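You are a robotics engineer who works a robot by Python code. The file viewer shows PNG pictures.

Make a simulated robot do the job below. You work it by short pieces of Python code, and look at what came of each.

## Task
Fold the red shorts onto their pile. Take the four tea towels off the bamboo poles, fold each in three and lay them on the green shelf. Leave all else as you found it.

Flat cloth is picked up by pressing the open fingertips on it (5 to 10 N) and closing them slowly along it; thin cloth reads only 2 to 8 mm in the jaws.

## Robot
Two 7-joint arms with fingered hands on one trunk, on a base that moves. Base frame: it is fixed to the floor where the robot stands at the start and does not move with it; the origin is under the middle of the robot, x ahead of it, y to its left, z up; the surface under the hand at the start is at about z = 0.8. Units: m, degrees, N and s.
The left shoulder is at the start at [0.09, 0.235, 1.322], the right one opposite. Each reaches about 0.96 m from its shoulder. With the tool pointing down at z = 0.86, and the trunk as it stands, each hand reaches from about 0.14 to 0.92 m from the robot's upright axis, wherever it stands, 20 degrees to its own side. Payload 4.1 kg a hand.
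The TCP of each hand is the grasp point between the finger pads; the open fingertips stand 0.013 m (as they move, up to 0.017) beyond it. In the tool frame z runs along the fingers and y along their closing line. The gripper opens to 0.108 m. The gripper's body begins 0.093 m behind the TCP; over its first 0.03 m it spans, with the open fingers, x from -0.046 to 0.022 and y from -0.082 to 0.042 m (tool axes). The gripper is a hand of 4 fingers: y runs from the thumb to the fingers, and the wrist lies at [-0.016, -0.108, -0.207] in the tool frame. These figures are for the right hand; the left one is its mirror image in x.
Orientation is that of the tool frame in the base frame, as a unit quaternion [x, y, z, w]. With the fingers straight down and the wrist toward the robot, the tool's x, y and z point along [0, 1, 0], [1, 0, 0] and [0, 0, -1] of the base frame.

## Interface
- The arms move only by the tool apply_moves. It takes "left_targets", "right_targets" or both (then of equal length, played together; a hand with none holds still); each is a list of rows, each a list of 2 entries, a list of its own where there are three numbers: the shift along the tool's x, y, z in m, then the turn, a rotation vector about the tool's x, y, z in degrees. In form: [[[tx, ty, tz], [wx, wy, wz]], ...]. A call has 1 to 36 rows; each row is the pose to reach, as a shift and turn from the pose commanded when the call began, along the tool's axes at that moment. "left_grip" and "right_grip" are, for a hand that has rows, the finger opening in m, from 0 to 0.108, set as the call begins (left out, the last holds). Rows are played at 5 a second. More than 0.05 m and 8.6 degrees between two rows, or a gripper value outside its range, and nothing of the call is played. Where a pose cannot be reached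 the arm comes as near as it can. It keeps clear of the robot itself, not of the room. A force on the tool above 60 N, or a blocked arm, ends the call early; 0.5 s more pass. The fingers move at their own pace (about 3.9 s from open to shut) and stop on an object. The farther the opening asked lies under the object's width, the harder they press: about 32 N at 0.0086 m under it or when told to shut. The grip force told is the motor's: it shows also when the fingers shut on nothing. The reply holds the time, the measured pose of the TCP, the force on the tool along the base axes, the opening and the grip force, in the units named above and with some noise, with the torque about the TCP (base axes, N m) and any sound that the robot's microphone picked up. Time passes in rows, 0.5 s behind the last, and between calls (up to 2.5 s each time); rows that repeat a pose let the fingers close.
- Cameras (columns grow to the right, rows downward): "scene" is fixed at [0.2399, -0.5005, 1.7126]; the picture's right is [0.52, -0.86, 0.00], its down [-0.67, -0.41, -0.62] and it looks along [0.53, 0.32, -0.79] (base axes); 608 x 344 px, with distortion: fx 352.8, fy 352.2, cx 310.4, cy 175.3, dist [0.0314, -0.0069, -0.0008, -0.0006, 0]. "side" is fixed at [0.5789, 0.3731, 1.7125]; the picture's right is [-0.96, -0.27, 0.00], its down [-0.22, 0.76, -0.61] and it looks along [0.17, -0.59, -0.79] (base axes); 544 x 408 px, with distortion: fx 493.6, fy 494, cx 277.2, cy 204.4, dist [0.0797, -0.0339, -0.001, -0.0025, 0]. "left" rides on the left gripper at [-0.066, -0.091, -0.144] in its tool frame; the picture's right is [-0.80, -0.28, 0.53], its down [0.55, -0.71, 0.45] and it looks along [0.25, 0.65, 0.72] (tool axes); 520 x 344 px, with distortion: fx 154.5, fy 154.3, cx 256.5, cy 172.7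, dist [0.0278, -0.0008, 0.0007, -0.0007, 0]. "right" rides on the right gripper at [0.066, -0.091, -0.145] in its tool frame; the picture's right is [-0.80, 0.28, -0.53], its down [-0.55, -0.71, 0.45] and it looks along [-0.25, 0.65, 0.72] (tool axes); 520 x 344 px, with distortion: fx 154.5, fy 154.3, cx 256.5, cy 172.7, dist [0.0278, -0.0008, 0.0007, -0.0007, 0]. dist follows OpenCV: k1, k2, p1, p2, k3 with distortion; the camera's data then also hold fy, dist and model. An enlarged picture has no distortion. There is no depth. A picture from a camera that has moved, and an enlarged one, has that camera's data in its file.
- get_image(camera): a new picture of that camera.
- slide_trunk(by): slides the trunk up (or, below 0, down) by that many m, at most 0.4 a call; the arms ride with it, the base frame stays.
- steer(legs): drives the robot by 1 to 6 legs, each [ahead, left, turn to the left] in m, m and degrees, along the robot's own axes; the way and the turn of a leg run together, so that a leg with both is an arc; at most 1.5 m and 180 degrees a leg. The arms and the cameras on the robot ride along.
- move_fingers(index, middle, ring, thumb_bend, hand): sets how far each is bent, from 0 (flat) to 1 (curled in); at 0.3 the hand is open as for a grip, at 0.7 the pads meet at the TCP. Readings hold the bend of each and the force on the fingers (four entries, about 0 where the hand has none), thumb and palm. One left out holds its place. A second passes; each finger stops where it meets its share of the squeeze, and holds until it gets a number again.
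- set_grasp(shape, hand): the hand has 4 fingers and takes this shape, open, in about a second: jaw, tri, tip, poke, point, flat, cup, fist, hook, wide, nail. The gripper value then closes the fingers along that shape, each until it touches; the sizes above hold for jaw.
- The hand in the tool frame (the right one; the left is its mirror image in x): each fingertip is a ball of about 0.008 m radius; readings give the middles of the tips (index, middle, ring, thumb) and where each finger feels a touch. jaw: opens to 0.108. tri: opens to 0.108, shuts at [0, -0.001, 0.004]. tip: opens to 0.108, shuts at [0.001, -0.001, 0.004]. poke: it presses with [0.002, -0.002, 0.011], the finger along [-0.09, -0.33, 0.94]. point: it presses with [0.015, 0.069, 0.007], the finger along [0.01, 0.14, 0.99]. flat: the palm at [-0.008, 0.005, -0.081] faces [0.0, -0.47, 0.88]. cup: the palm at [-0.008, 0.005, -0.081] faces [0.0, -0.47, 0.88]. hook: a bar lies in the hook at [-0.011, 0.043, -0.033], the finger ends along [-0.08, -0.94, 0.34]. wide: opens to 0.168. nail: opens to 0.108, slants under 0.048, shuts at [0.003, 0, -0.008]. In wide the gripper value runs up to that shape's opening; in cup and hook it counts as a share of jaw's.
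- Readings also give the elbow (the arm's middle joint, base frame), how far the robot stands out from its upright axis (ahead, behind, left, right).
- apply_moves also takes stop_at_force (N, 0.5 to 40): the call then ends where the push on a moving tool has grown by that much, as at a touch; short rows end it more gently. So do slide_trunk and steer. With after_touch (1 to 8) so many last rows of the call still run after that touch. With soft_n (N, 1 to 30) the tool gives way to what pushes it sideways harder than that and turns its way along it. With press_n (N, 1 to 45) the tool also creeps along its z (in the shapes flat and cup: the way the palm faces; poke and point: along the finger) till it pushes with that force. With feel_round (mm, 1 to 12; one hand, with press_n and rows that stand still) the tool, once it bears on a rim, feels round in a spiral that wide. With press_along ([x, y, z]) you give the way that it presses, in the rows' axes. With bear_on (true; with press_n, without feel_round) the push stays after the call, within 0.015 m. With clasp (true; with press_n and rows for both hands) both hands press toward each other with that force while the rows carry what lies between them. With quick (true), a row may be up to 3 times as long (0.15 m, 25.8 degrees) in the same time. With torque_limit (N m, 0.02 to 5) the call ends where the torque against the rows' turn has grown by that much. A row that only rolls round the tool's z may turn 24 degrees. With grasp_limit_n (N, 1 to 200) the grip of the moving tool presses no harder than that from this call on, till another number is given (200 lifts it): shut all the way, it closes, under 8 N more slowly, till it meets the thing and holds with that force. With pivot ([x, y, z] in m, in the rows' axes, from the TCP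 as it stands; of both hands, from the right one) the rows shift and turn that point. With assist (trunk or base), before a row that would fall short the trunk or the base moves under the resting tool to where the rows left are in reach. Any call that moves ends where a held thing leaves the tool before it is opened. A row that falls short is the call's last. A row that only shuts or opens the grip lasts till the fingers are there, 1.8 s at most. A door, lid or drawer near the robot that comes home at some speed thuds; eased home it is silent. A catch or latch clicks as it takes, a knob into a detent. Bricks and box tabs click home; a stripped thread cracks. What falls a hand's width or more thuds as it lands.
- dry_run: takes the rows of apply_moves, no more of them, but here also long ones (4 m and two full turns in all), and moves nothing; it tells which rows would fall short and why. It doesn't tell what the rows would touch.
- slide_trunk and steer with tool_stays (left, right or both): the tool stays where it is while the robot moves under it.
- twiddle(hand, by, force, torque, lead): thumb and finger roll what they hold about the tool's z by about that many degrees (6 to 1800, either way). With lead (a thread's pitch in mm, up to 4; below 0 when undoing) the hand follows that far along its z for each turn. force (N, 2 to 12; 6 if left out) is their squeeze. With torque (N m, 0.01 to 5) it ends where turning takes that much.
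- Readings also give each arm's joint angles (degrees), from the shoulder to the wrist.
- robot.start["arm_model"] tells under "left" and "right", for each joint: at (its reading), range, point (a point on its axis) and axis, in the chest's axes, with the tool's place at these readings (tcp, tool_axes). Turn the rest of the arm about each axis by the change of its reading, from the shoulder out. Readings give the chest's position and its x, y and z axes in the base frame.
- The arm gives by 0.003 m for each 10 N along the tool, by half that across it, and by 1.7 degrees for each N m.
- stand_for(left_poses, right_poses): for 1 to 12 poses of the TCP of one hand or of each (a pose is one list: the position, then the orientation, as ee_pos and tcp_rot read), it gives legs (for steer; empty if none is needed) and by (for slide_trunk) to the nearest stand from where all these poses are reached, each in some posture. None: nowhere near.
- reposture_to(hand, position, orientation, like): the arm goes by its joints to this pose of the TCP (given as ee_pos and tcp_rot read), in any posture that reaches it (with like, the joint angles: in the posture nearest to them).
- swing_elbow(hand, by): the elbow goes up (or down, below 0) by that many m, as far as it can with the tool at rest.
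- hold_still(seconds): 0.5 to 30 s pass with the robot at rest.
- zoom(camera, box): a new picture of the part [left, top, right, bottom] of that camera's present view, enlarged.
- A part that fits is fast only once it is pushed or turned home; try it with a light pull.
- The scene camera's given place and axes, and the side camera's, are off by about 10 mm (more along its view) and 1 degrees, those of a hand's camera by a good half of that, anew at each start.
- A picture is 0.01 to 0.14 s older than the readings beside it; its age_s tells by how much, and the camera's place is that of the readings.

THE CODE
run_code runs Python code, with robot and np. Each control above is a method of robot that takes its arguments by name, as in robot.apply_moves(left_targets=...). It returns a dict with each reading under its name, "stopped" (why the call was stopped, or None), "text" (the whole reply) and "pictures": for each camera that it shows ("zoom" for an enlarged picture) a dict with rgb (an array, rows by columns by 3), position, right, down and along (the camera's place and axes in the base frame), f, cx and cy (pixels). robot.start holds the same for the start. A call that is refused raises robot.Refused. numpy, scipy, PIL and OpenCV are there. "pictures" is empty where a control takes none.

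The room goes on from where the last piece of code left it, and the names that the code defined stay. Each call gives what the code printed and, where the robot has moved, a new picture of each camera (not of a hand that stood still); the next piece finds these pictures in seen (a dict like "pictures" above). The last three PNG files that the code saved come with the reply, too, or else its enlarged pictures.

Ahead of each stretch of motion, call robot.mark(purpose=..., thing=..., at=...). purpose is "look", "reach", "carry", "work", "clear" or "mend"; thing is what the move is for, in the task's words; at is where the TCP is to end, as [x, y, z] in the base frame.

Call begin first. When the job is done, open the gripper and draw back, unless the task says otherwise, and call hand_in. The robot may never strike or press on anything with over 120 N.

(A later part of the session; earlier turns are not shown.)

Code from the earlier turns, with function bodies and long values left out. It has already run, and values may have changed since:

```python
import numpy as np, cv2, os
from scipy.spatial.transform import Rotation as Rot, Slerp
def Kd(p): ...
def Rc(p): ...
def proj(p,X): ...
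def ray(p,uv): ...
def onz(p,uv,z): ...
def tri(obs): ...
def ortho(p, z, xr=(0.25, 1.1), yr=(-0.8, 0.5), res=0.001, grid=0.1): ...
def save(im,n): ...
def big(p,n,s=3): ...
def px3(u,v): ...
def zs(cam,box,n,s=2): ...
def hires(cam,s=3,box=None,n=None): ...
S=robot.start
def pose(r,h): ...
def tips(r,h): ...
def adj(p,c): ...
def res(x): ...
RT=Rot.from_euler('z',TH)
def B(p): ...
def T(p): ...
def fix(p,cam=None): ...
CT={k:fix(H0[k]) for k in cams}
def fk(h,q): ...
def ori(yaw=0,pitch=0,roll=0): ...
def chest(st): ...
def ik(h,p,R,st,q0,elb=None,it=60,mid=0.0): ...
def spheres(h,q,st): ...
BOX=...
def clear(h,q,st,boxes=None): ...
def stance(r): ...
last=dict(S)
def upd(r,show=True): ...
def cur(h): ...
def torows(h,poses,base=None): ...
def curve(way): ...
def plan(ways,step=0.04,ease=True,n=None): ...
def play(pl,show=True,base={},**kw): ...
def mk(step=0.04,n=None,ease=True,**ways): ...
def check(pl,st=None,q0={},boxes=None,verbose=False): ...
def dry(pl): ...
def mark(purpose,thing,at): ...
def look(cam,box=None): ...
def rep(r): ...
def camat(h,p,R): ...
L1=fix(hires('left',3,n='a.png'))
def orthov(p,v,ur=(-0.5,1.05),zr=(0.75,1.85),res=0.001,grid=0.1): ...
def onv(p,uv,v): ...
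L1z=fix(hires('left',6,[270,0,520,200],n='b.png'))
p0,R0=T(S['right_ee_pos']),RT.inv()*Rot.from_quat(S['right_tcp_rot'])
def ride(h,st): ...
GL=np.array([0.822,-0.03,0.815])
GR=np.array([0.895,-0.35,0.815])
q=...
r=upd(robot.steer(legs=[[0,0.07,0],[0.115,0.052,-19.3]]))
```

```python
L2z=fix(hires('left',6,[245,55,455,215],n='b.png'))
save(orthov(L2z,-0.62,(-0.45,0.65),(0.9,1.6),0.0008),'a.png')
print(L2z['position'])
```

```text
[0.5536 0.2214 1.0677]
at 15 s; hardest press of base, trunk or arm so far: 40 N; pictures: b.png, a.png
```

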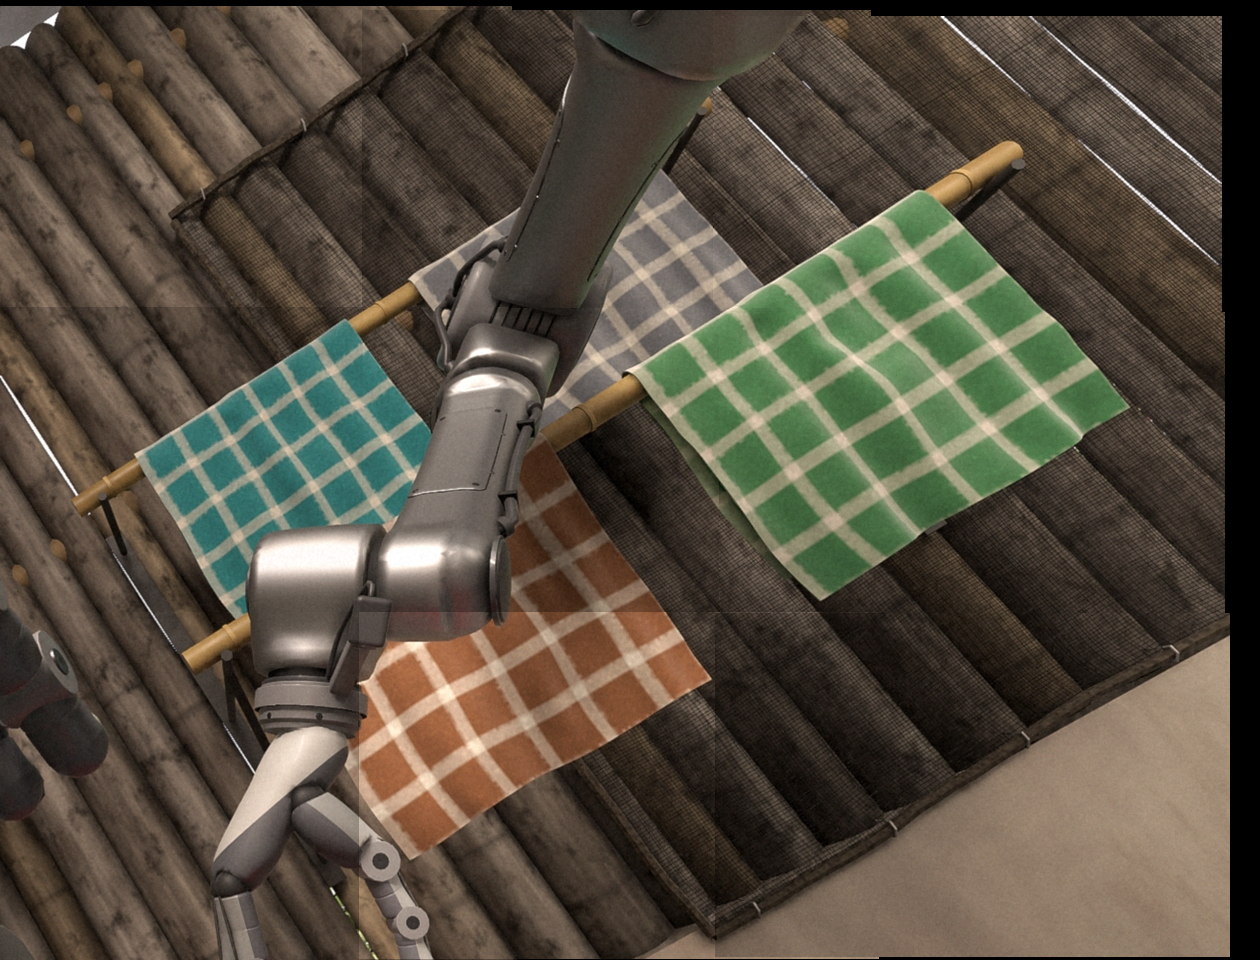

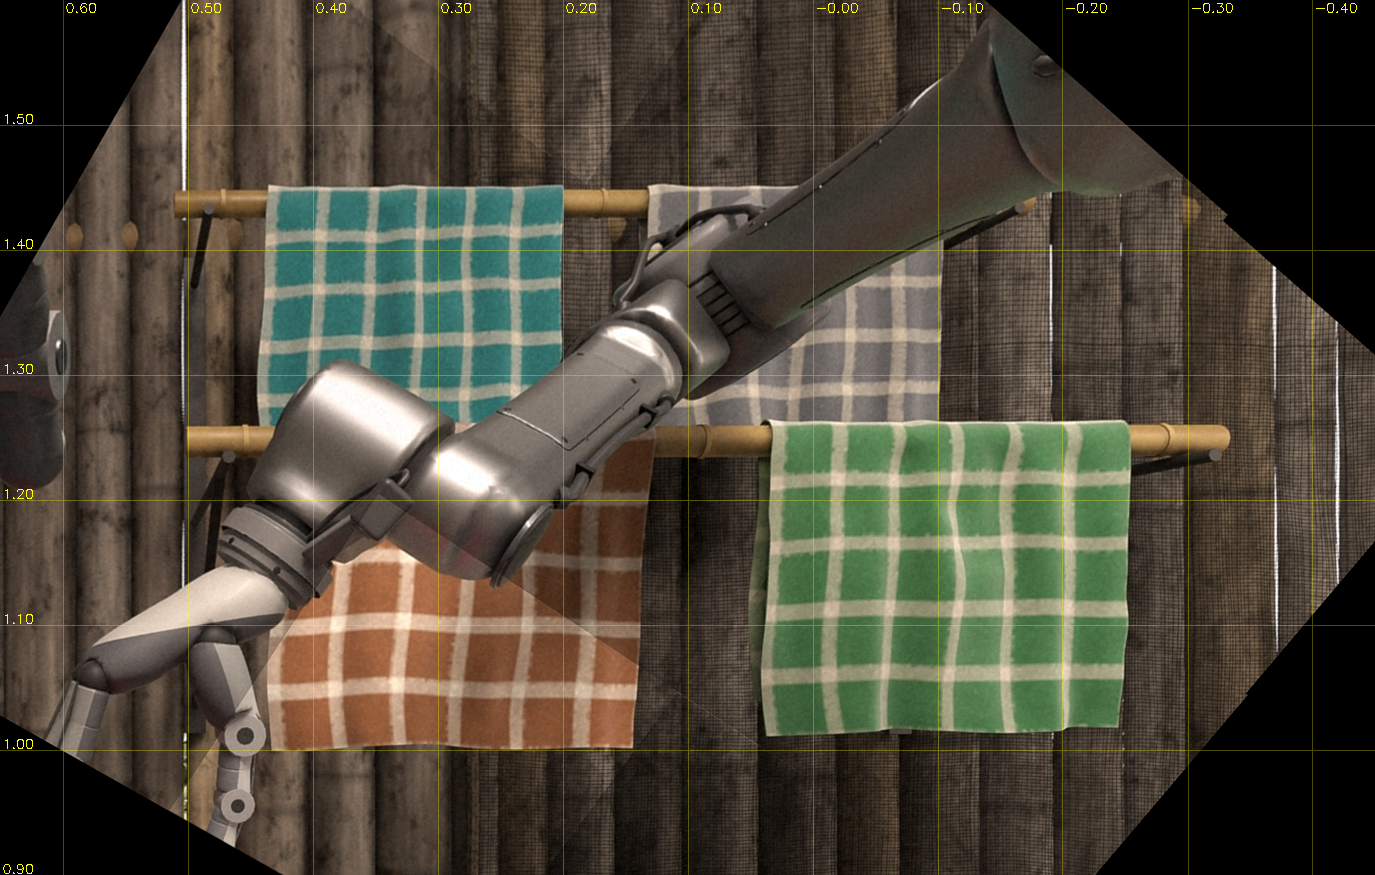

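```python
for n,a,b in [('green BL',(965,774),(821,601)),('green TL',(700,503),(625,372)),('green TR',(1208,142),(922,190)),('brown BR',(790,862),(711,679)),('brown BL',(420,1099),(410,859)),('teal TL',(126,677),(135,453)),('teal TR',(362,477),(347,319)),('pole2 end',(68,742),(77,506)),('net corner',(168,377),(169,216)),('net low',(846,1160),(715,938))]:
    print(n,*tri([(L1z,np.array(a,float)),(L2z,np.array(b,float))]))
st=stance(last); st2=st[:3]+(st[3]-0.06,)
GL=np.array([0.811,-0.028,0.835]); GR=np.array([0.885,-0.345,0.835])
w={'left':[ride('left',st2),((0.68,-0.01,0.89),ori(-25,15)),((0.77,-0.028,0.845),ori(-8)),(GL,ori(-6))],
   'right':[ride('right',st2),((0.72,-0.32,0.90),ori(-5)),((0.85,-0.34,0.865),ori(-3)),(GR,ori(-3))]}
q=check(plan(w),st2,verbose=True)
```

```text
green BL [ 0.0612 -0.5801  1.014 ] [1.0, 0.7]
green TL [ 0.0522 -0.5947  1.2581] [1.1, 0.9]
green TR [-0.2162 -0.5832  1.2524] [0.6, 0.5]
brown BR [ 0.1485 -0.6101  1.0108] [12.3, 10.3]
brown BL [ 0.43   -0.636   0.9992] [0.1, 0.2]
teal TL [ 0.417  -0.7417  1.5068] [0.7, 0.6]
teal TR [ 0.1472 -0.7426  1.506 ] [0.1, 0.1]
pole2 end [ 0.5024 -0.7389  1.4905] [0.1, 0.2]
net corner [ 0.1791 -0.9096  1.8467] [1.4, 1.3]
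net low [ 0.1769 -0.8864  0.7554] [0.5, 0.5]
left 0 [0.58  0.043 1.018] [ 46.  38. -70.  97.  -5.  36.  61.] 0.0 (np.float64(0.092), 'wrist', 'shelf', 0)
left 1 [0.581 0.039 1.01 ] [ 44.  39. -70. 101.  -6.  27.  63.] 0.0 (np.float64(0.105), 'wrist', 'shelf', 1)
left 2 [0.584 0.036 1.001] [ 44.  39. -71. 104.  -6.  17.  64.] 0.0 (np.float64(0.117), 'wrist', 'shelf', 2)
left 3 [0.589 0.032 0.991] [ 43.  39. -71. 107.  -7.   8.  66.] 0.0 (np.float64(0.123), 'cap', 'table', 3)
left 4 [0.595 0.028 0.982] [ 44.  39. -72. 110.  -8.  -2.  68.] 0.0 (np.float64(0.126), 'knuckle', 'shelf', 4)
left 5 [0.601 0.023 0.971] [ 44.  38. -74. 112.  -8. -12.  70.] 0.0 (np.float64(0.126), 'knuckle', 'shelf', 5)
left 6 [0.609 0.019 0.961] [ 46.  37. -75. 113.  -8. -21.  72.] 0.0 (np.float64(0.126), 'knuckle', 'shelf', 6)
left 7 [0.618 0.015 0.95 ] [ 47.  35. -77. 113.  -7. -30.  73.] 0.0 (np.float64(0.126), 'knuckle', 'shelf', 7)
left 8 [0.628 0.01  0.94 ] [ 49.  32. -78. 113.  -5. -39.  74.] 0.0 (np.float64(0.127), 'knuckle', 'shelf', 8)
left 9 [0.639 0.006 0.928] [ 51.  29. -79. 111.  -3. -48.  76.] 0.0 (np.float64(0.129), 'knuckle', 'shelf', 9)
left 10 [0.65  0.001 0.917] [ 52.  26. -80. 109.  -1. -55.  77.] 0.0 (np.float64(0.131), 'palm', 'shelf', 10)
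left 11 [ 0.663 -0.004  0.906] [ 54.  22. -80. 106.   2. -62.  78.] 0.0 (np.float64(0.129), 'thumb', 'table', 11)
left 12 [ 0.676 -0.008  0.894] [ 55.  18. -80. 101.   5. -68.  78.] 0.0 (np.float64(0.121), 'thumb', 'table', 12)
left 13 [ 0.692 -0.014  0.881] [ 57.  15. -79.  96.   9. -72.  79.] 0.0 (np.float64(0.112), 'thumb', 'table', 13)
left 14 [ 0.716 -0.021  0.868] [ 59.  11. -78.  88.  15. -72.  79.] 0.0 (np.float64(0.098), 'knuckle', 'table', 14)
left 15 [ 0.741 -0.026  0.856] [ 61.   7. -76.  78.  20. -71.  78.] 0.0 (np.float64(0.076), 'wrist', 'shelf', 15)
left 16 [ 0.771 -0.028  0.845] [ 63.   3. -75.  66.  26. -69.  76.] 0.0 (np.float64(0.045), 'wrist', 'shelf', 16)
left 17 [ 0.797 -0.028  0.838] [ 65.   0. -75.  58.  28. -65.  75.] 0.0 (np.float64(0.033), 'wrist', 'shelf', 17)
left 18 [ 0.811 -0.028  0.835] [ 66.  -2. -75.  52.  29. -62.  73.] 0.0 (np.float64(0.028), 'wrist', 'shelf', 18)
left 19 rows; least room (np.float64(0.028), 'wrist', 'shelf', 18) err 0.0 end q [ 66.  -2. -75.  52.  29. -62.  73.]
right 0 [ 0.533 -0.327  0.919] [-18.  92. -18. 132.  27. -41.  69.] 0.0 (np.float64(0.024), 'elbow', 'pole1', 0)
right 1 [ 0.537 -0.326  0.919] [-16.  91. -19. 132.  27. -42.  68.] 0.0 (np.float64(0.024), 'elbow', 'pole1', 1)
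right 2 [ 0.543 -0.324  0.918] [-13.  90. -21. 131.  28. -44.  68.] 0.0 (np.float64(0.024), 'elbow', 'pole1', 2)
right 3 [ 0.552 -0.323  0.918] [-10.  89. -23. 131.  30. -45.  67.] 0.0 (np.float64(0.024), 'elbow', 'pole1', 3)
right 4 [ 0.563 -0.322  0.917] [ -7.  88. -25. 130.  31. -46.  65.] 0.0 (np.float64(0.025), 'elbow', 'pole1', 4)
right 5 [ 0.576 -0.322  0.915] [ -3.  86. -27. 128.  33. -48.  64.] 0.0 (np.float64(0.026), 'elbow', 'pole1', 5)
right 6 [ 0.591 -0.321  0.914] [  1.  85. -29. 126.  34. -49.  62.] 0.0 (np.float64(0.028), 'elbow', 'pole1', 6)
right 7 [ 0.609 -0.321  0.913] [  5.  82. -30. 124.  36. -51.  61.] 0.0 (np.float64(0.031), 'elbow', 'pole1', 7)
right 8 [ 0.627 -0.32   0.911] [  9.  80. -32. 121.  37. -52.  59.] 0.0 (np.float64(0.035), 'elbow', 'pole1', 8)
right 9 [ 0.647 -0.32   0.909] [ 13.  78. -34. 118.  38. -53.  57.] 0.0 (np.float64(0.04), 'elbow', 'pole1', 9)
right 10 [ 0.668 -0.32   0.906] [ 16.  76. -35. 115.  39. -54.  55.] 0.0 (np.float64(0.047), 'elbow', 'pole1', 10)
right 11 [ 0.69  -0.32   0.904] [ 20.  73. -37. 111.  40. -55.  53.] 0.0 (np.float64(0.054), 'elbow', 'pole1', 11)
right 12 [ 0.712 -0.32   0.901] [ 23.  71. -38. 107.  41. -55.  51.] 0.0 (np.float64(0.063), 'elbow', 'pole1', 12)
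right 13 [ 0.74  -0.322  0.897] [ 27.  68. -40. 102.  43. -55.  48.] 0.0 (np.float64(0.074), 'elbow', 'pole1', 13)
right 14 [ 0.778 -0.327  0.889] [ 33.  64. -42.  93.  46. -53.  43.] 0.0 (np.float64(0.092), 'elbow', 'pole1', 14)
right 15 [ 0.815 -0.334  0.878] [ 38.  59. -44.  83.  48. -51.  37.] 0.0 (np.float64(0.105), 'knuckle', 'table', 15)
right 16 [ 0.851 -0.34   0.864] [ 43.  54. -46.  71.  52. -48.  29.] 0.0 (np.float64(0.091), 'knuckle', 'table', 16)
right 17 [ 0.874 -0.343  0.846] [ 46.  50. -47.  61.  54. -45.  24.] 0.0 (np.float64(0.073), 'knuckle', 'table', 17)
right 18 [ 0.885 -0.345  0.835] [ 48.  47. -48.  55.  56. -43.  21.] 0.0 (np.float64(0.062), 'knuckle', 'table', 18)
right 19 rows; least room (np.float64(0.024), 'elbow', 'pole1', 0) err 0.0 end q [ 48.  47. -48.  55.  56. -43.  21.]
at 15 s; hardest press of base, trunk or arm so far: 40 N; pictures: none, as the robot has not moved
```

```python
def ok(r):
    if r.get('stopped') or 'leant' in r['text']: raise RuntimeError('stopped: '+str(r.get('stopped')))
    return r
mark('reach','red shorts',GL)
pl=mk(left=[((0.66,-0.005,0.96),ori(-22,10))],right=[((0.74,-0.32,0.97),ori(-5))],step=0.045); check(pl)
ok(play(pl,left_grip=0.04,right_grip=0.04))
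ok(upd(robot.slide_trunk(by=-0.06)))
pl=mk(left=[((0.76,-0.028,0.845),ori(-8)),(GL,ori(-6))],right=[((0.84,-0.34,0.865),ori(-3)),(GR,ori(-3))],step=0.035); check(pl)
ok(play(pl))
a=look('left',[190,110,370,290]); b=look('right',[150,110,330,290]); big(a,'a.png',2); big(b,'b.png',2)
print(last['left_fingertips'],last['right_fingertips'])
```

```text
left 14 rows; least room (np.float64(0.056), 'wrist', 'shelf', 0) err 0.0 end q [ 61.  18. -83. 104.  14. -77.  84.]
right 14 rows; least room (np.float64(0.026), 'elbow', 'pole1', 1) err 0.0 end q [ 28.  69. -39. 103.  44. -56.  49.]
t 19.4 | stance [0.087 0.134 0.2   1.31 ]
  left [ 0.6592 -0.003   0.9609] z [ 0.16 -0.07 -0.98] y [ 0.91 -0.37  0.18] F [0.3 0.1 0.4] w 0.0384 g 0.0 ff [0.0, 0.0, 0.0, 0.1, 0.0, 0.1] q [ 61.  18. -83. 105.  13. -77.  84.] elb [0.51 0.41 1.14]
  right [ 0.7378 -0.3191  0.9717] z [-0. -0. -1.] y [ 1.   -0.09 -0.  ] F [-0.5 -1.5 -0.9] w 0.0385 g 0.0 ff [0.0, 0.0, 0.0, 0.0, 0.1, 0.0] q [ 27.  69. -38. 105.  44. -58.  49.] elb [ 0.3  -0.44  1.19]
   ["left joints allow a turn about the tool's z of: [70.0, -60.0]", "right joints allow a turn about the tool's z of: [140.0, -190.0]", 'hardest press of base, trunk or arm so far: 40 N', 'stops so far: 2']
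t 20.7 | stance [0.087 0.134 0.2   1.249]
  left [ 0.6595 -0.0028  0.9016] z [ 0.16 -0.07 -0.98] y [ 0.91 -0.37  0.18] F [ 0.1  3.2 -1.2] w 0.0384 g 0.0 ff [0.0, 0.0, 0.1, 0.0, 0.0, 0.0] q [ 61.  18. -83. 105.  14. -77.  84.] elb [0.51 0.41 1.08]
  right [ 0.7376 -0.3194  0.9128] z [-0. -0. -1.] y [ 1.   -0.09 -0.  ] F [-1.1 -0.4 -0.6] w 0.0385 g 0.1 ff [0.0, 0.1, 0.0, 0.0, 0.1, 0.0] q [ 28.  70. -38. 105.  44. -57.  49.] elb [ 0.3  -0.44  1.14]
   ['hardest press of base, trunk or arm so far: 40 N', 'stops so far: 2']
left 7 rows; least room (np.float64(0.028), 'wrist', 'shelf', 6) err 0.0 end q [ 68.  -1. -80.  53.  33. -61.  76.]
right 7 rows; least room (np.float64(0.062), 'knuckle', 'table', 6) err 0.0 end q [ 48.  47. -48.  55.  56. -43.  20.]
t 23.2 | stance [0.088 0.133 0.2   1.25 ]
  left [ 0.8109 -0.0274  0.8343] z [ 0.    0.01 -1.  ] y [ 0.99 -0.1   0.  ] F [0.8 1.1 1.1] w 0.0384 g 0.1 ff [0.0, 0.1, 0.0, 0.1, 0.0, 0.0] q [ 68.  -0. -78.  55.  31. -62.  76.] elb [0.5  0.27 1.1 ]
  right [ 0.8861 -0.3455  0.8342] z [ 0.  0. -1.] y [ 1.   -0.06  0.  ] F [-0.4 -1.2  0.2] w 0.0387 g 0.0 ff [0.0, 0.0, 0.1, 0.1, 0.0, 0.0] q [ 47.  48. -46.  57.  54. -44.  22.] elb [ 0.43 -0.33  1.1 ]
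   ["left joints allow a turn about the tool's z of: [50.0, -30.0]", "right joints allow a turn about the tool's z of: [70.0, -20.0]", 'hardest press of base, trunk or arm so far: 40 N', 'stops so far: 2']
[[-0.0079, 0.0269, 0.0041], [0.0104, 0.027, 0.0045], [0.0274, 0.0278, 0.0001], [0.0021, -0.0285, 0.0032]] [[0.0085, 0.0281, 0.0035], [-0.0104, 0.0279, 0.0051], [-0.0267, 0.0275, 0.0], [-0.0017, -0.0283, 0.0028]]
at 23 s; hardest press of base, trunk or arm so far: 40 N; pictures: scene, right, left, side, a.png, b.png
```

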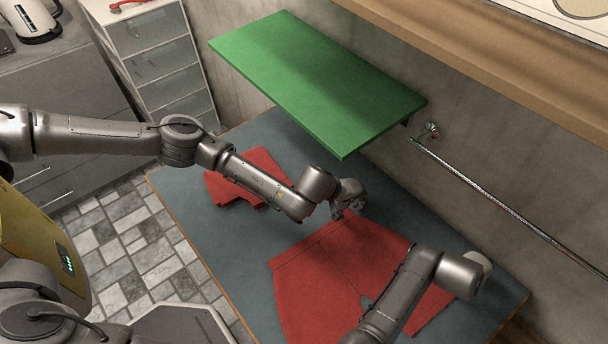

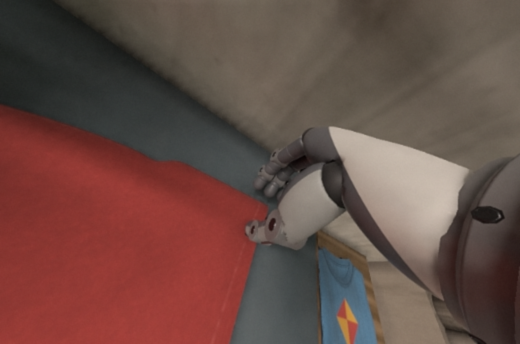

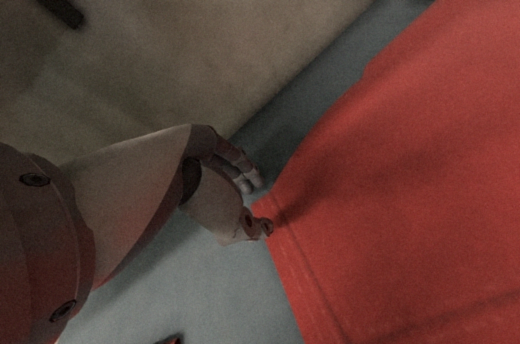

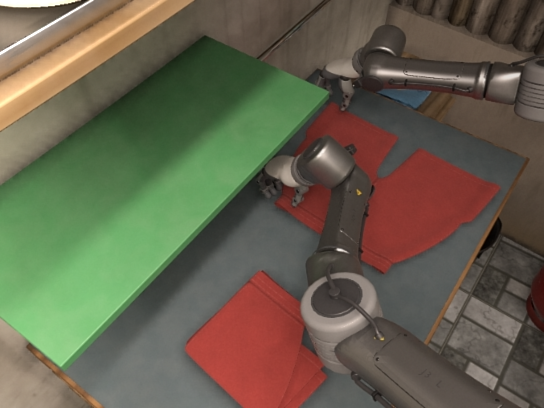

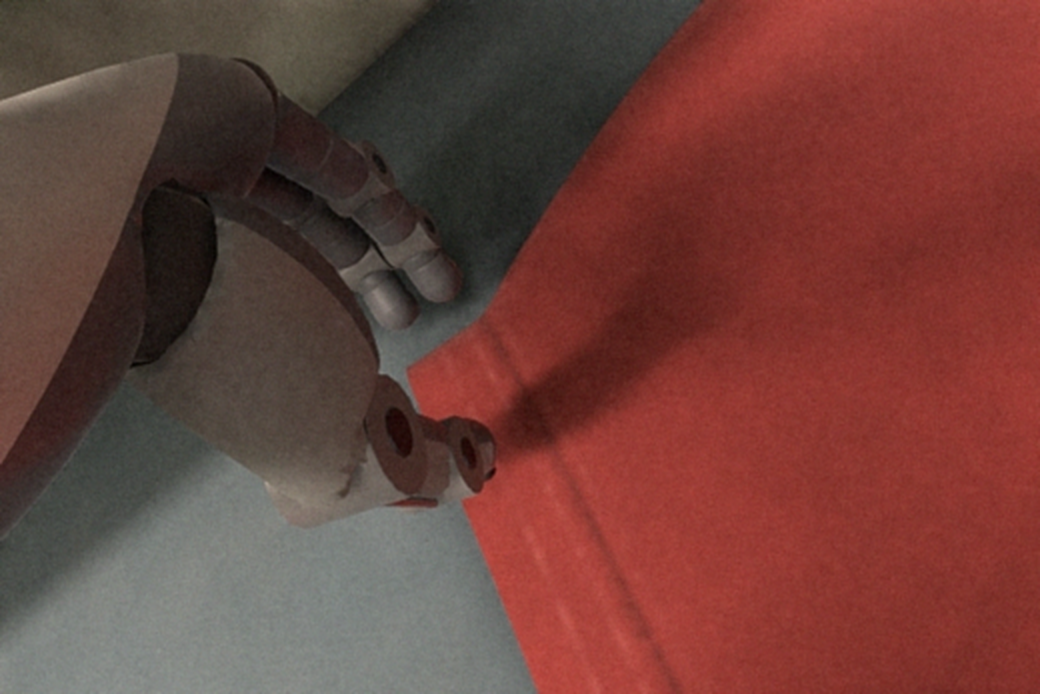

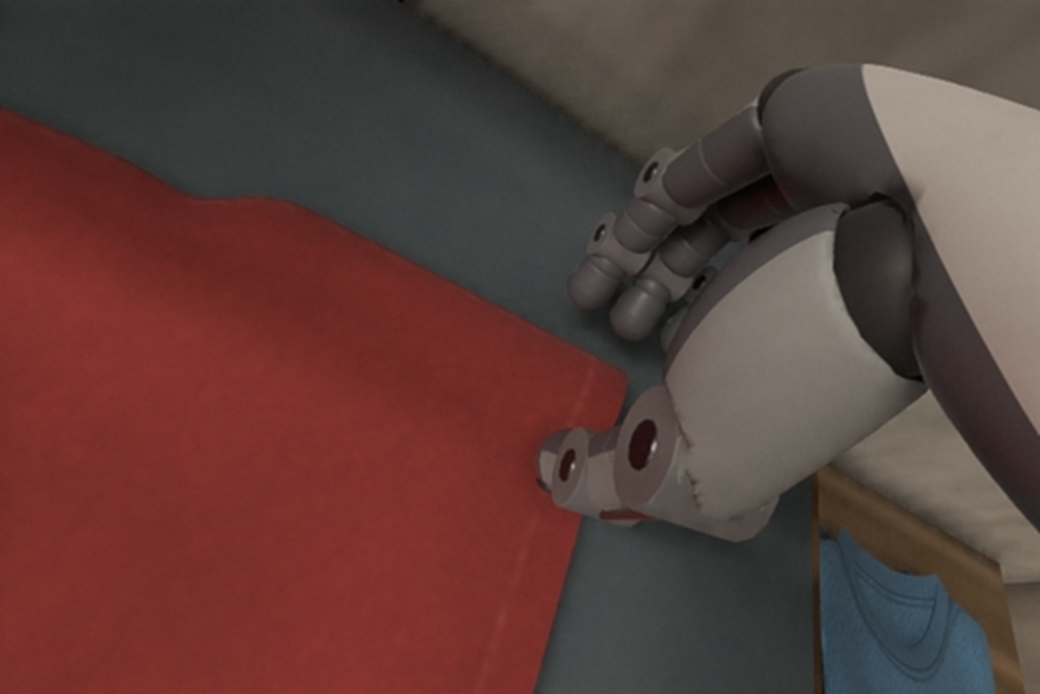

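```python
print(onz(a,[(204,184),(238,160)],0.809), onz(b,[(313,189),(250,155)],0.806))
for h in('left','right'): print(h,T(tips(last,h)))
```

```text
[[ 0.8333 -0.0071  0.809 ]
 [ 0.8318 -0.0373  0.809 ]] [[ 0.9069 -0.3728  0.806 ]
 [ 0.9057 -0.3198  0.806 ]]
left [[ 0.8369 -0.038   0.8302]
 [ 0.8389 -0.0198  0.8299]
 [ 0.8414 -0.003   0.8344]
 [ 0.7828 -0.0223  0.8311]]
right [[ 0.9146 -0.3386  0.8308]
 [ 0.9134 -0.3574  0.8292]
 [ 0.912  -0.3737  0.8343]
 [ 0.8577 -0.3456  0.8313]]
at 23 s; hardest press of base, trunk or arm so far: 40 N; pictures: none, as the robot has not moved
```

```python
def still(h,n,dz=0): return [[[0,0,dz],[0,0,0]]]*n
mark('reach','red shorts',[0.811,-0.028,0.815])
rows=[[[0,0,0.006],[0,0,0]],[[0,0,0.010],[0,0,0]]]+still('',4,0.010)
r=ok(upd(robot.apply_moves(left_targets=rows,right_targets=rows,press_n=7)))
```

```text
t 24.9 | stance [0.087 0.134 0.2   1.25 ]
  left [ 0.8104 -0.0273  0.8158] z [-0.  0. -1.] y [ 0.99 -0.1  -0.  ] F [ 1.7 -0.5  0.7] w 0.0385 g 0.0 ff [0.1, 0.0, 0.1, 0.0, 0.1, 0.1] q [ 67.  -2. -79.  51.  30. -60.  76.] elb [0.5  0.27 1.09]
  right [ 0.8866 -0.3452  0.8133] z [-0.  0. -1.] y [ 1.   -0.06 -0.  ] F [-1.4 -1.7  5.8] w 0.0391 g 0.1 ff [0.0, 0.0, 0.0, 0.1, 0.0, 0.0] q [ 47.  46. -47.  53.  55. -42.  20.] elb [ 0.44 -0.32  1.09]
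   ['left_mean force: [0.9, 1.15, 0.36]', 'right_mean force: [-1.76, -0.98, 3.32]', "left joints allow a turn about the tool's z of: [50.0, -20.0]", "right joints allow a turn about the tool's z of: [70.0, -10.0]", 'hardest press of base, trunk or arm so far: 40 N', 'stops so far: 2']
at 25 s; hardest press of base, trunk or arm so far: 40 N; pictures: scene, right, left, side
```

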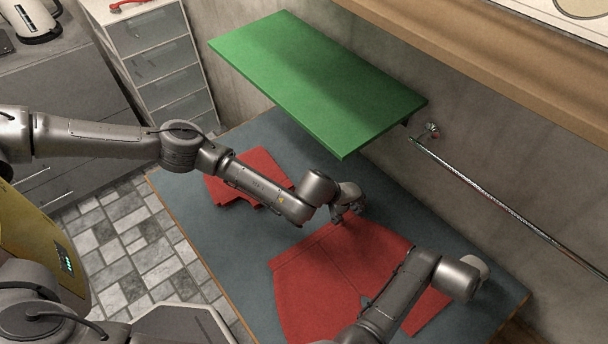

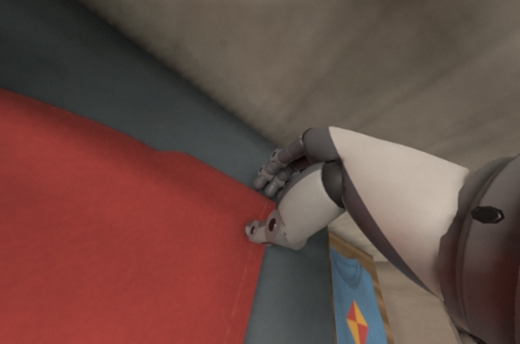

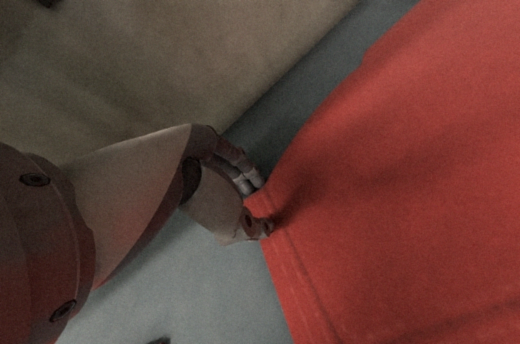

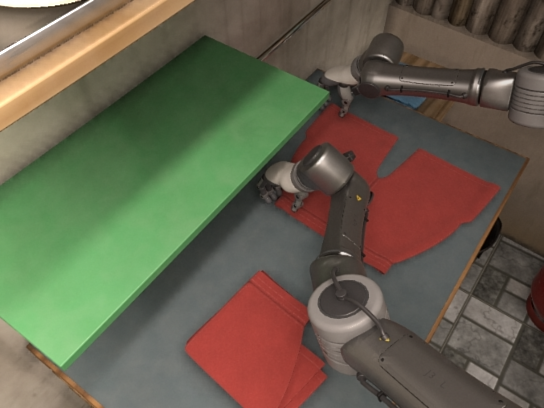

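```python
r=ok(upd(robot.apply_moves(left_targets=still('',3,0.002),right_targets=still('',3),press_n=7)))
if min(last['left_force'][2],last['right_force'][2])>4:
    mark('work','red shorts',[0.811,-0.028,0.813])
    r=ok(upd(robot.apply_moves(left_targets=still('',8),right_targets=still('',8),press_n=7,left_grip=0,right_grip=0)))
a=look('left',[200,140,320,260]); b=look('right',[200,140,320,260]); big(a,'a.png',2); big(b,'b.png',2)
print(last['left_fingertips'],last['right_fingertips'])
```

```text
t 25.8 | stance [0.086 0.134 0.2   1.25 ]
  left [ 0.8101 -0.0274  0.8147] z [-0.    0.01 -1.  ] y [ 0.99 -0.1  -0.  ] F [1.8 1.8 6.1] w 0.039 g 0.0 ff [0.0, 0.0, 0.1, 0.1, 0.0, 0.0] q [ 67.  -2. -79.  50.  31. -59.  76.] elb [0.5  0.26 1.09]
  right [ 0.8863 -0.3452  0.8131] z [-0. -0. -1.] y [ 1.   -0.05 -0.  ] F [-1.7 -2.4  7.4] w 0.0393 g 0.1 ff [0.0, 0.1, 0.0, 0.0, 0.0, 0.0] q [ 47.  46. -47.  52.  55. -42.  20.] elb [ 0.44 -0.32  1.09]
   ['left_mean force: [1.81, 0.53, 6.97]', 'right_mean force: [-1.92, -1.91, 6.03]', "left joints allow a turn about the tool's z of: [50.0, -20.0]", "right joints allow a turn about the tool's z of: [70.0, -10.0]", 'hardest press of base, trunk or arm so far: 40 N', 'stops so far: 2']
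t 28.1 | stance [0.085 0.134 0.2   1.25 ]
  left [ 0.8094 -0.0289  0.8151] z [-0.  0. -1.] y [ 0.99 -0.1  -0.  ] F [ 1.1 -0.2  6.1] w 0.0 g 32.2 ff [0.0, 0.0, 0.0, 0.0, 0.0, 0.0] q [ 67.  -2. -79.  50.  30. -59.  76.] elb [0.5  0.26 1.09]
  right [ 0.8853 -0.3451  0.8127] z [-0. -0. -1.] y [ 1.   -0.06 -0.  ] F [-3.2 -1.7  6.6] w 0.0 g 31.4 ff [0.0, 0.0, 0.0, 0.0, 0.0, 0.1] q [ 47.  46. -47.  52.  55. -42.  20.] elb [ 0.44 -0.32  1.09]
   ['left_mean force: [0.33, 2.15, 6.96]', 'right_mean force: [-3.12, -0.99, 6.44]', "left joints allow a turn about the tool's z of: [50.0, -20.0]", "right joints allow a turn about the tool's z of: [70.0, -10.0]", 'hardest press of base, trunk or arm so far: 40 N', 'stops so far: 2']
[[-0.0083, -0.0003, 0.0045], [0.0102, 0.0003, 0.0028], [0.0265, -0.0009, 0.0018], [-0.0004, -0.0163, 0.0015]] [[0.008, -0.0006, 0.0034], [-0.01, -0.0015, 0.0035], [-0.0272, 0.0011, 0.0006], [0.0003, -0.0163, 0.002]]
at 29 s; hardest press of base, trunk or arm so far: 40 N; pictures: scene, right, left, side, a.png, b.png
```

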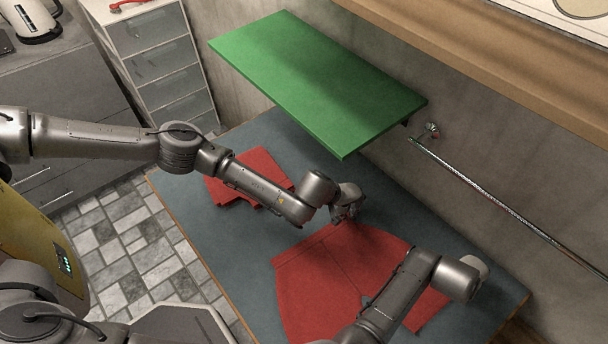

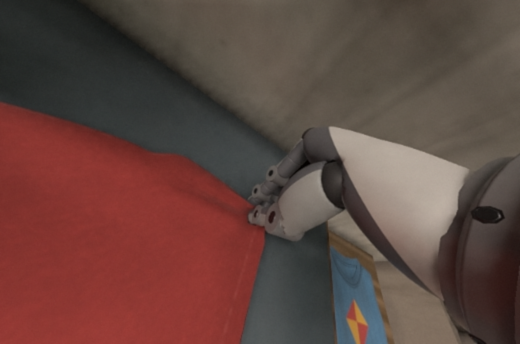

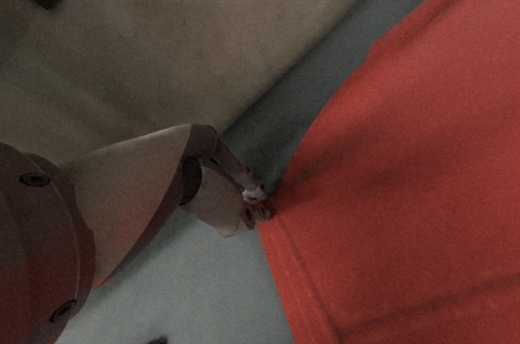

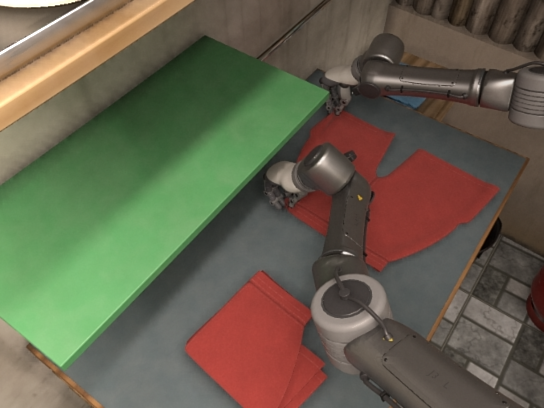

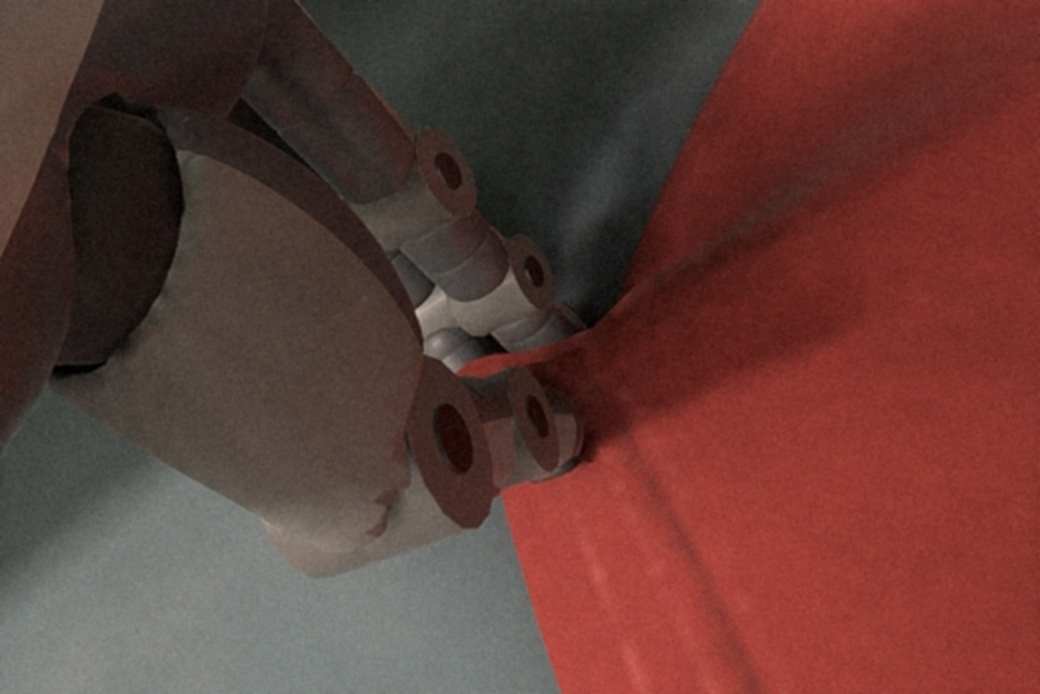

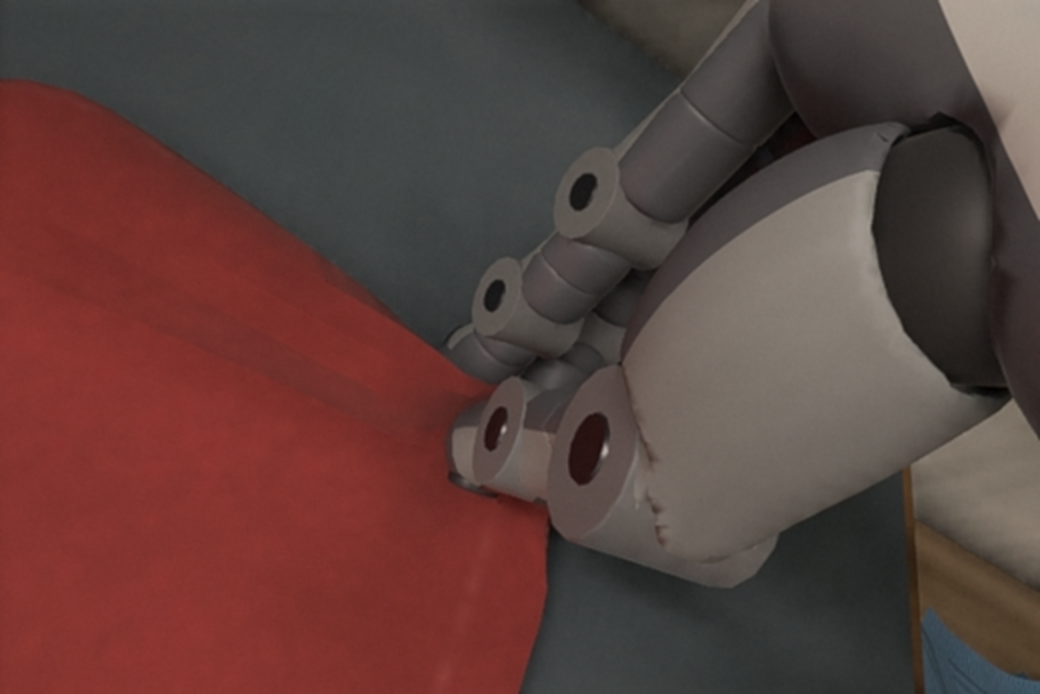

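```python
mark('work','red shorts',[0.69,-0.025,0.90])
pl=mk(left=[((0.795,-0.029,0.835),ori(-6,2)),((0.75,-0.028,0.875),ori(-6,7)),((0.69,-0.025,0.895),ori(-6,14))],
      right=[((0.865,-0.345,0.845),ori(-3,2)),((0.785,-0.342,0.925),ori(-3,7)),((0.67,-0.336,0.965),ori(-3,14))],step=0.028); check(pl)
ok(play(pl))
a=look('scene',[230,160,500,344]); b=look('side',[250,80,520,290]); big(a,'a.png',2); big(b,'b.png',2)
```

```text
left 12 rows; least room (np.float64(0.044), 'wrist', 'shelf', 0) err 0.0 end q [ 61.   9. -82.  92.   8. -86.  93.]
right 12 rows; least room (np.float64(0.037), 'elbow', 'pole1', 11) err 0.0 end q [  4.  78. -23. 119.  27. -45.  60.]
t 33.1 | stance [0.086 0.133 0.2   1.251]
  left [ 0.6907 -0.0229  0.891 ] z [ 0.24 -0.02 -0.97] y [ 0.97 -0.1   0.24] F [-0.   1.3  0.9] w 0.0 g 31.4 ff [0.0, 0.1, 0.0, 0.1, 0.0, 0.0] q [ 60.   9. -82.  93.   8. -86.  93.] elb [0.5  0.35 1.06]
  right [ 0.6689 -0.3359  0.9603] z [ 0.25 -0.01 -0.97] y [ 0.97 -0.05  0.25] F [-0.   0.4 -0.5] w 0.0 g 31.9 ff [0.0, 0.0, 0.1, 0.0, 0.0, 0.1] q [  2.  77. -21. 120.  26. -46.  60.] elb [ 0.2  -0.47  1.16]
   ["left joints allow a turn about the tool's z of: [90.0, -60.0]", "right joints allow a turn about the tool's z of: [80.0, -30.0]", 'hardest press of base, trunk or arm so far: 40 N', 'stops so far: 2']
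at 34 s; hardest press of base, trunk or arm so far: 40 N; pictures: scene, right, left, side, a.png, b.png
```

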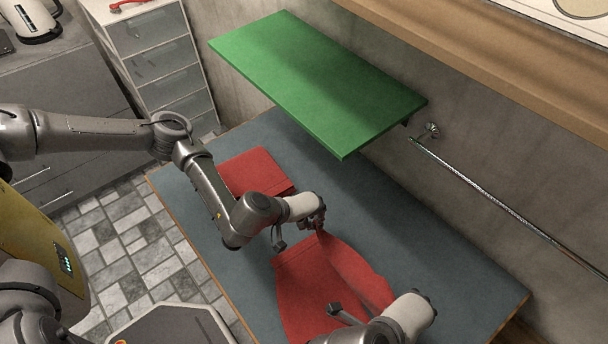

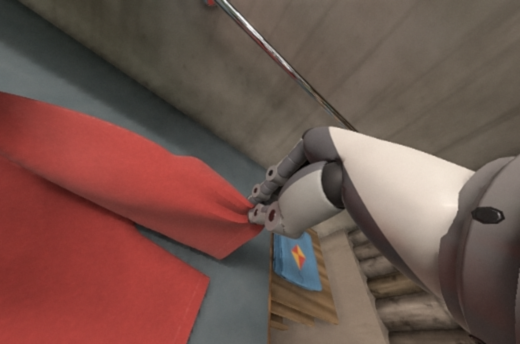

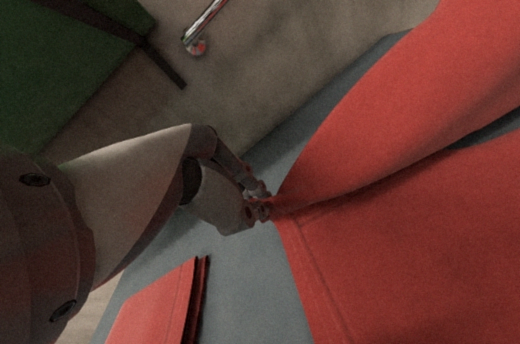

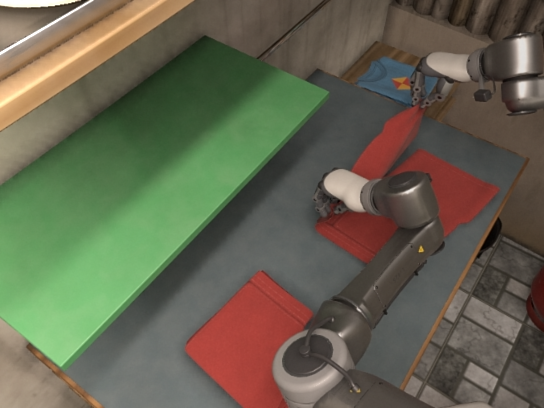

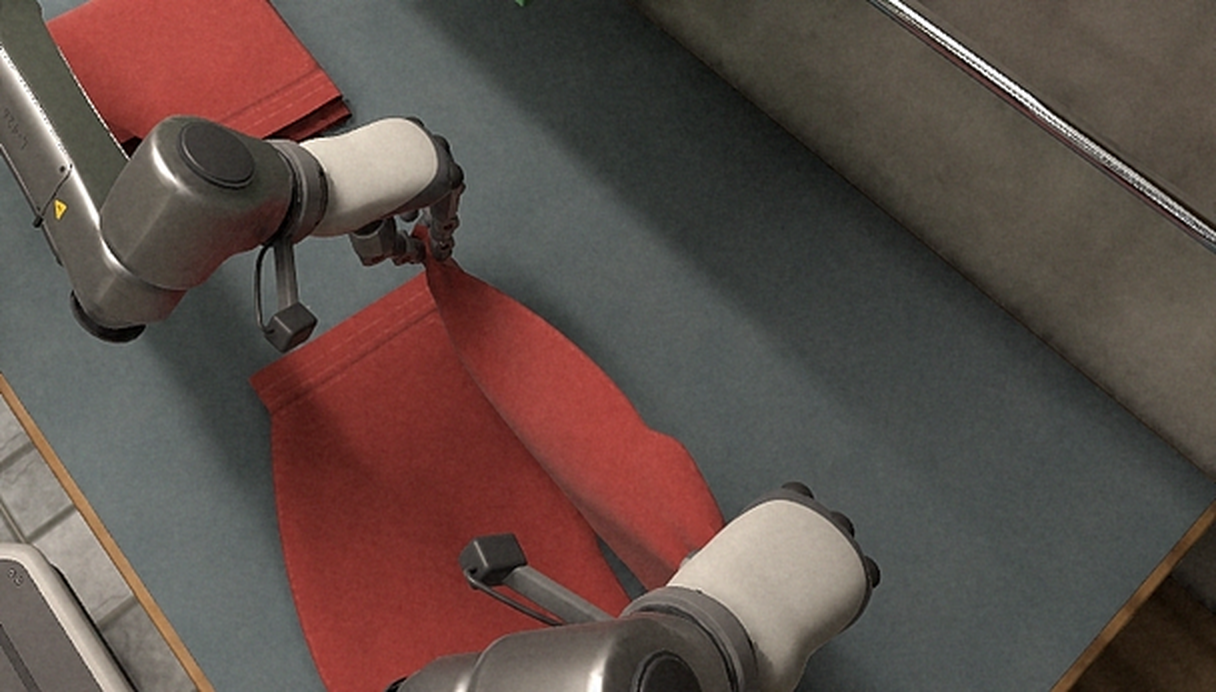

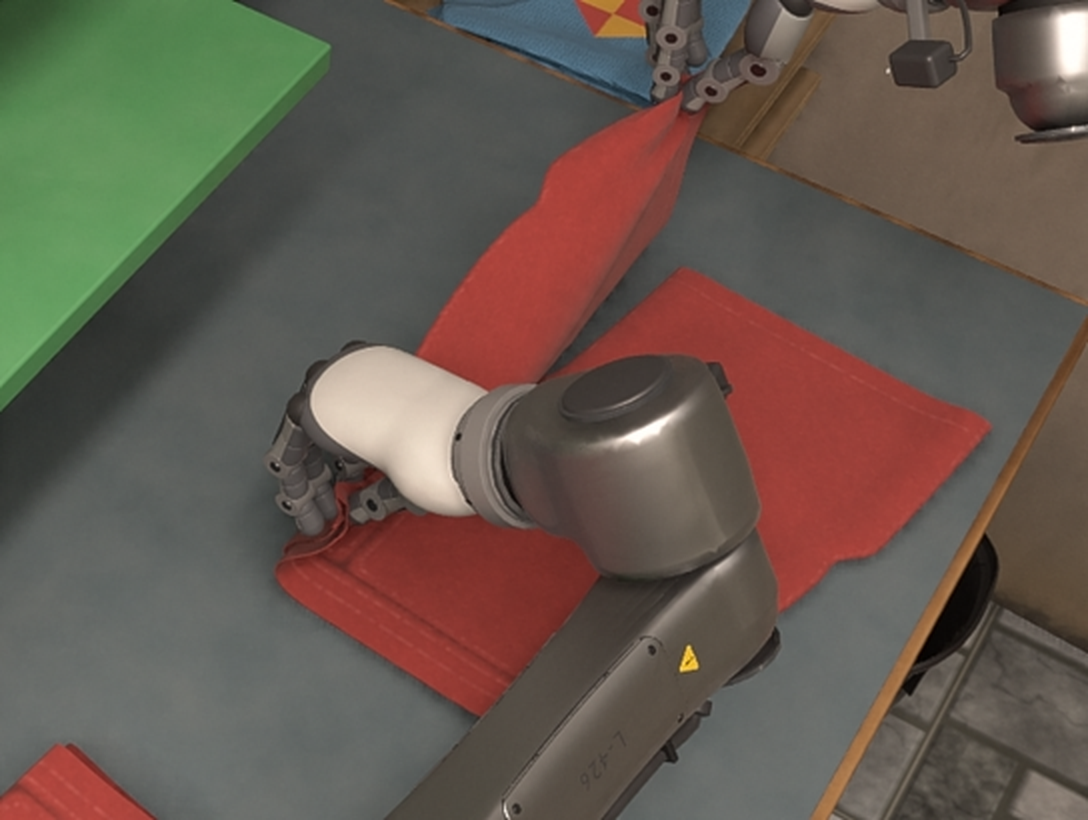

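```python
print(onz(a,[(125,190)],0.808), onz(b,[(495,214),(341,134)],0.804))
c=look('left',[215,165,305,240]); d=look('right',[215,175,305,250]); big(c,'a.png',2); big(d,'b.png',2)
e=look('side',[305,175,395,243]); big(e,'c.png',2)
pl=mk(left=[((0.635,-0.02,0.885),ori(-6,28)),((0.578,-0.012,0.838),ori(-6,45))],
      right=[((0.555,-0.335,0.94),ori(-3,28)),((0.465,-0.330,0.835),ori(-3,45))],step=0.035); check(pl,verbose=True); dry(pl)
```

```text
[[0.5458 0.0079 0.808 ]] [[ 0.4278 -0.3447  0.804 ]
 [ 0.6362 -0.359   0.804 ]]
left 0 [ 0.682 -0.023  0.891] [ 59.   9. -84.  93.   5. -87.  95.] 0.0 (np.float64(0.117), 'thumb', 'table', 0)
left 1 [ 0.666 -0.022  0.89 ] [ 58.   9. -86.  95.  -1. -89.  97.] 0.0 (np.float64(0.113), 'thumb', 'table', 1)
left 2 [ 0.65  -0.021  0.888] [ 57.   9. -89.  97.  -6. -92. 100.] 0.0 (np.float64(0.106), 'thumb', 'table', 2)
left 3 [ 0.633 -0.02   0.885] [ 55.   8. -93.  98. -12. -94. 102.] 0.0 (np.float64(0.096), 'cap', 'table', 3)
left 4 [ 0.617 -0.018  0.877] [ 54.   8. -96.  97. -18. -96. 105.] 0.0 (np.float64(0.072), 'cap', 'table', 4)
left 5 [ 0.603 -0.016  0.866] [  52.    7. -100.   96.  -24.  -98.  108.] 0.0 (np.float64(0.048), 'cap', 'table', 5)
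left 6 [ 0.591 -0.014  0.854] [  51.    6. -103.   93.  -28. -100.  110.] 0.0 (np.float64(0.028), 'cap', 'table', 6)
left 7 [ 0.582 -0.013  0.844] [  50.    5. -106.   91.  -31. -101.  113.] 0.0 (np.float64(0.017), 'cap', 'table', 7)
left 8 [ 0.578 -0.012  0.838] [  49.    5. -107.   90.  -33. -101.  114.] 0.0 (np.float64(0.013), 'cap', 'table', 8)
left 9 rows; least room (np.float64(0.013), 'cap', 'table', 8) err 0.0 end q [  49.    5. -107.   90.  -33. -101.  114.]
right 0 [ 0.649 -0.336  0.96 ] [ -3.  76. -18. 122.  21. -44.  62.] 0.0 (np.float64(0.037), 'elbow', 'pole1', 0)
right 1 [ 0.616 -0.336  0.956] [-14.  74. -12. 125.  12. -41.  65.] 0.0 (np.float64(0.041), 'elbow', 'pole1', 1)
right 2 [ 0.583 -0.335  0.949] [-23.  68.  -6. 127.   3. -37.  65.] 0.0 (np.float64(0.055), 'elbow', 'pole1', 2)
right 3 [ 0.552 -0.335  0.939] [-30.  60.  -2. 128.  -5. -32.  64.] 0.0 (np.float64(0.082), 'elbow', 'pole1', 3)
right 4 [ 0.524 -0.334  0.921] [-35.  50.   0. 127. -13. -24.  62.] 0.0 (np.float64(0.123), 'elbow', 'pole1', 4)
right 5 [ 0.501 -0.333  0.897] [-37.  40.   2. 123. -20. -14.  59.] 0.0 (np.float64(0.1), 'thumb', 'table', 5)
right 6 [ 0.482 -0.332  0.869] [-38.  31.   4. 118. -24.  -4.  56.] 0.0 (np.float64(0.068), 'thumb', 'table', 6)
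right 7 [ 0.471 -0.331  0.847] [-38.  24.   6. 114. -26.   4.  52.] 0.0 (np.float64(0.043), 'thumb', 'table', 7)
right 8 [ 0.465 -0.33   0.835] [-38.  21.   7. 112. -26.   9.  50.] 0.0 (np.float64(0.03), 'thumb', 'table', 8)
right 9 rows; least room (np.float64(0.03), 'thumb', 'table', 8) err 0.0 end q [-38.  21.   7. 112. -26.   9.  50.]
every row is in reach
left fingertips at the last pose, as now bent (base frame): [[0.541, -0.215, 0.836], [0.55, -0.197, 0.835], [0.553, -0.181, 0.837], [0.534, -0.203, 0.828]]
right fingertips at the last pose, as now bent (base frame): [[0.334, -0.458, 0.832], [0.329, -0.475, 0.832], [0.32, -0.492, 0.835], [0.322, -0.463, 0.823]]
at 34 s; hardest press of base, trunk or arm so far: 40 N; pictures: scene, side, a.png, b.png, c.png
```

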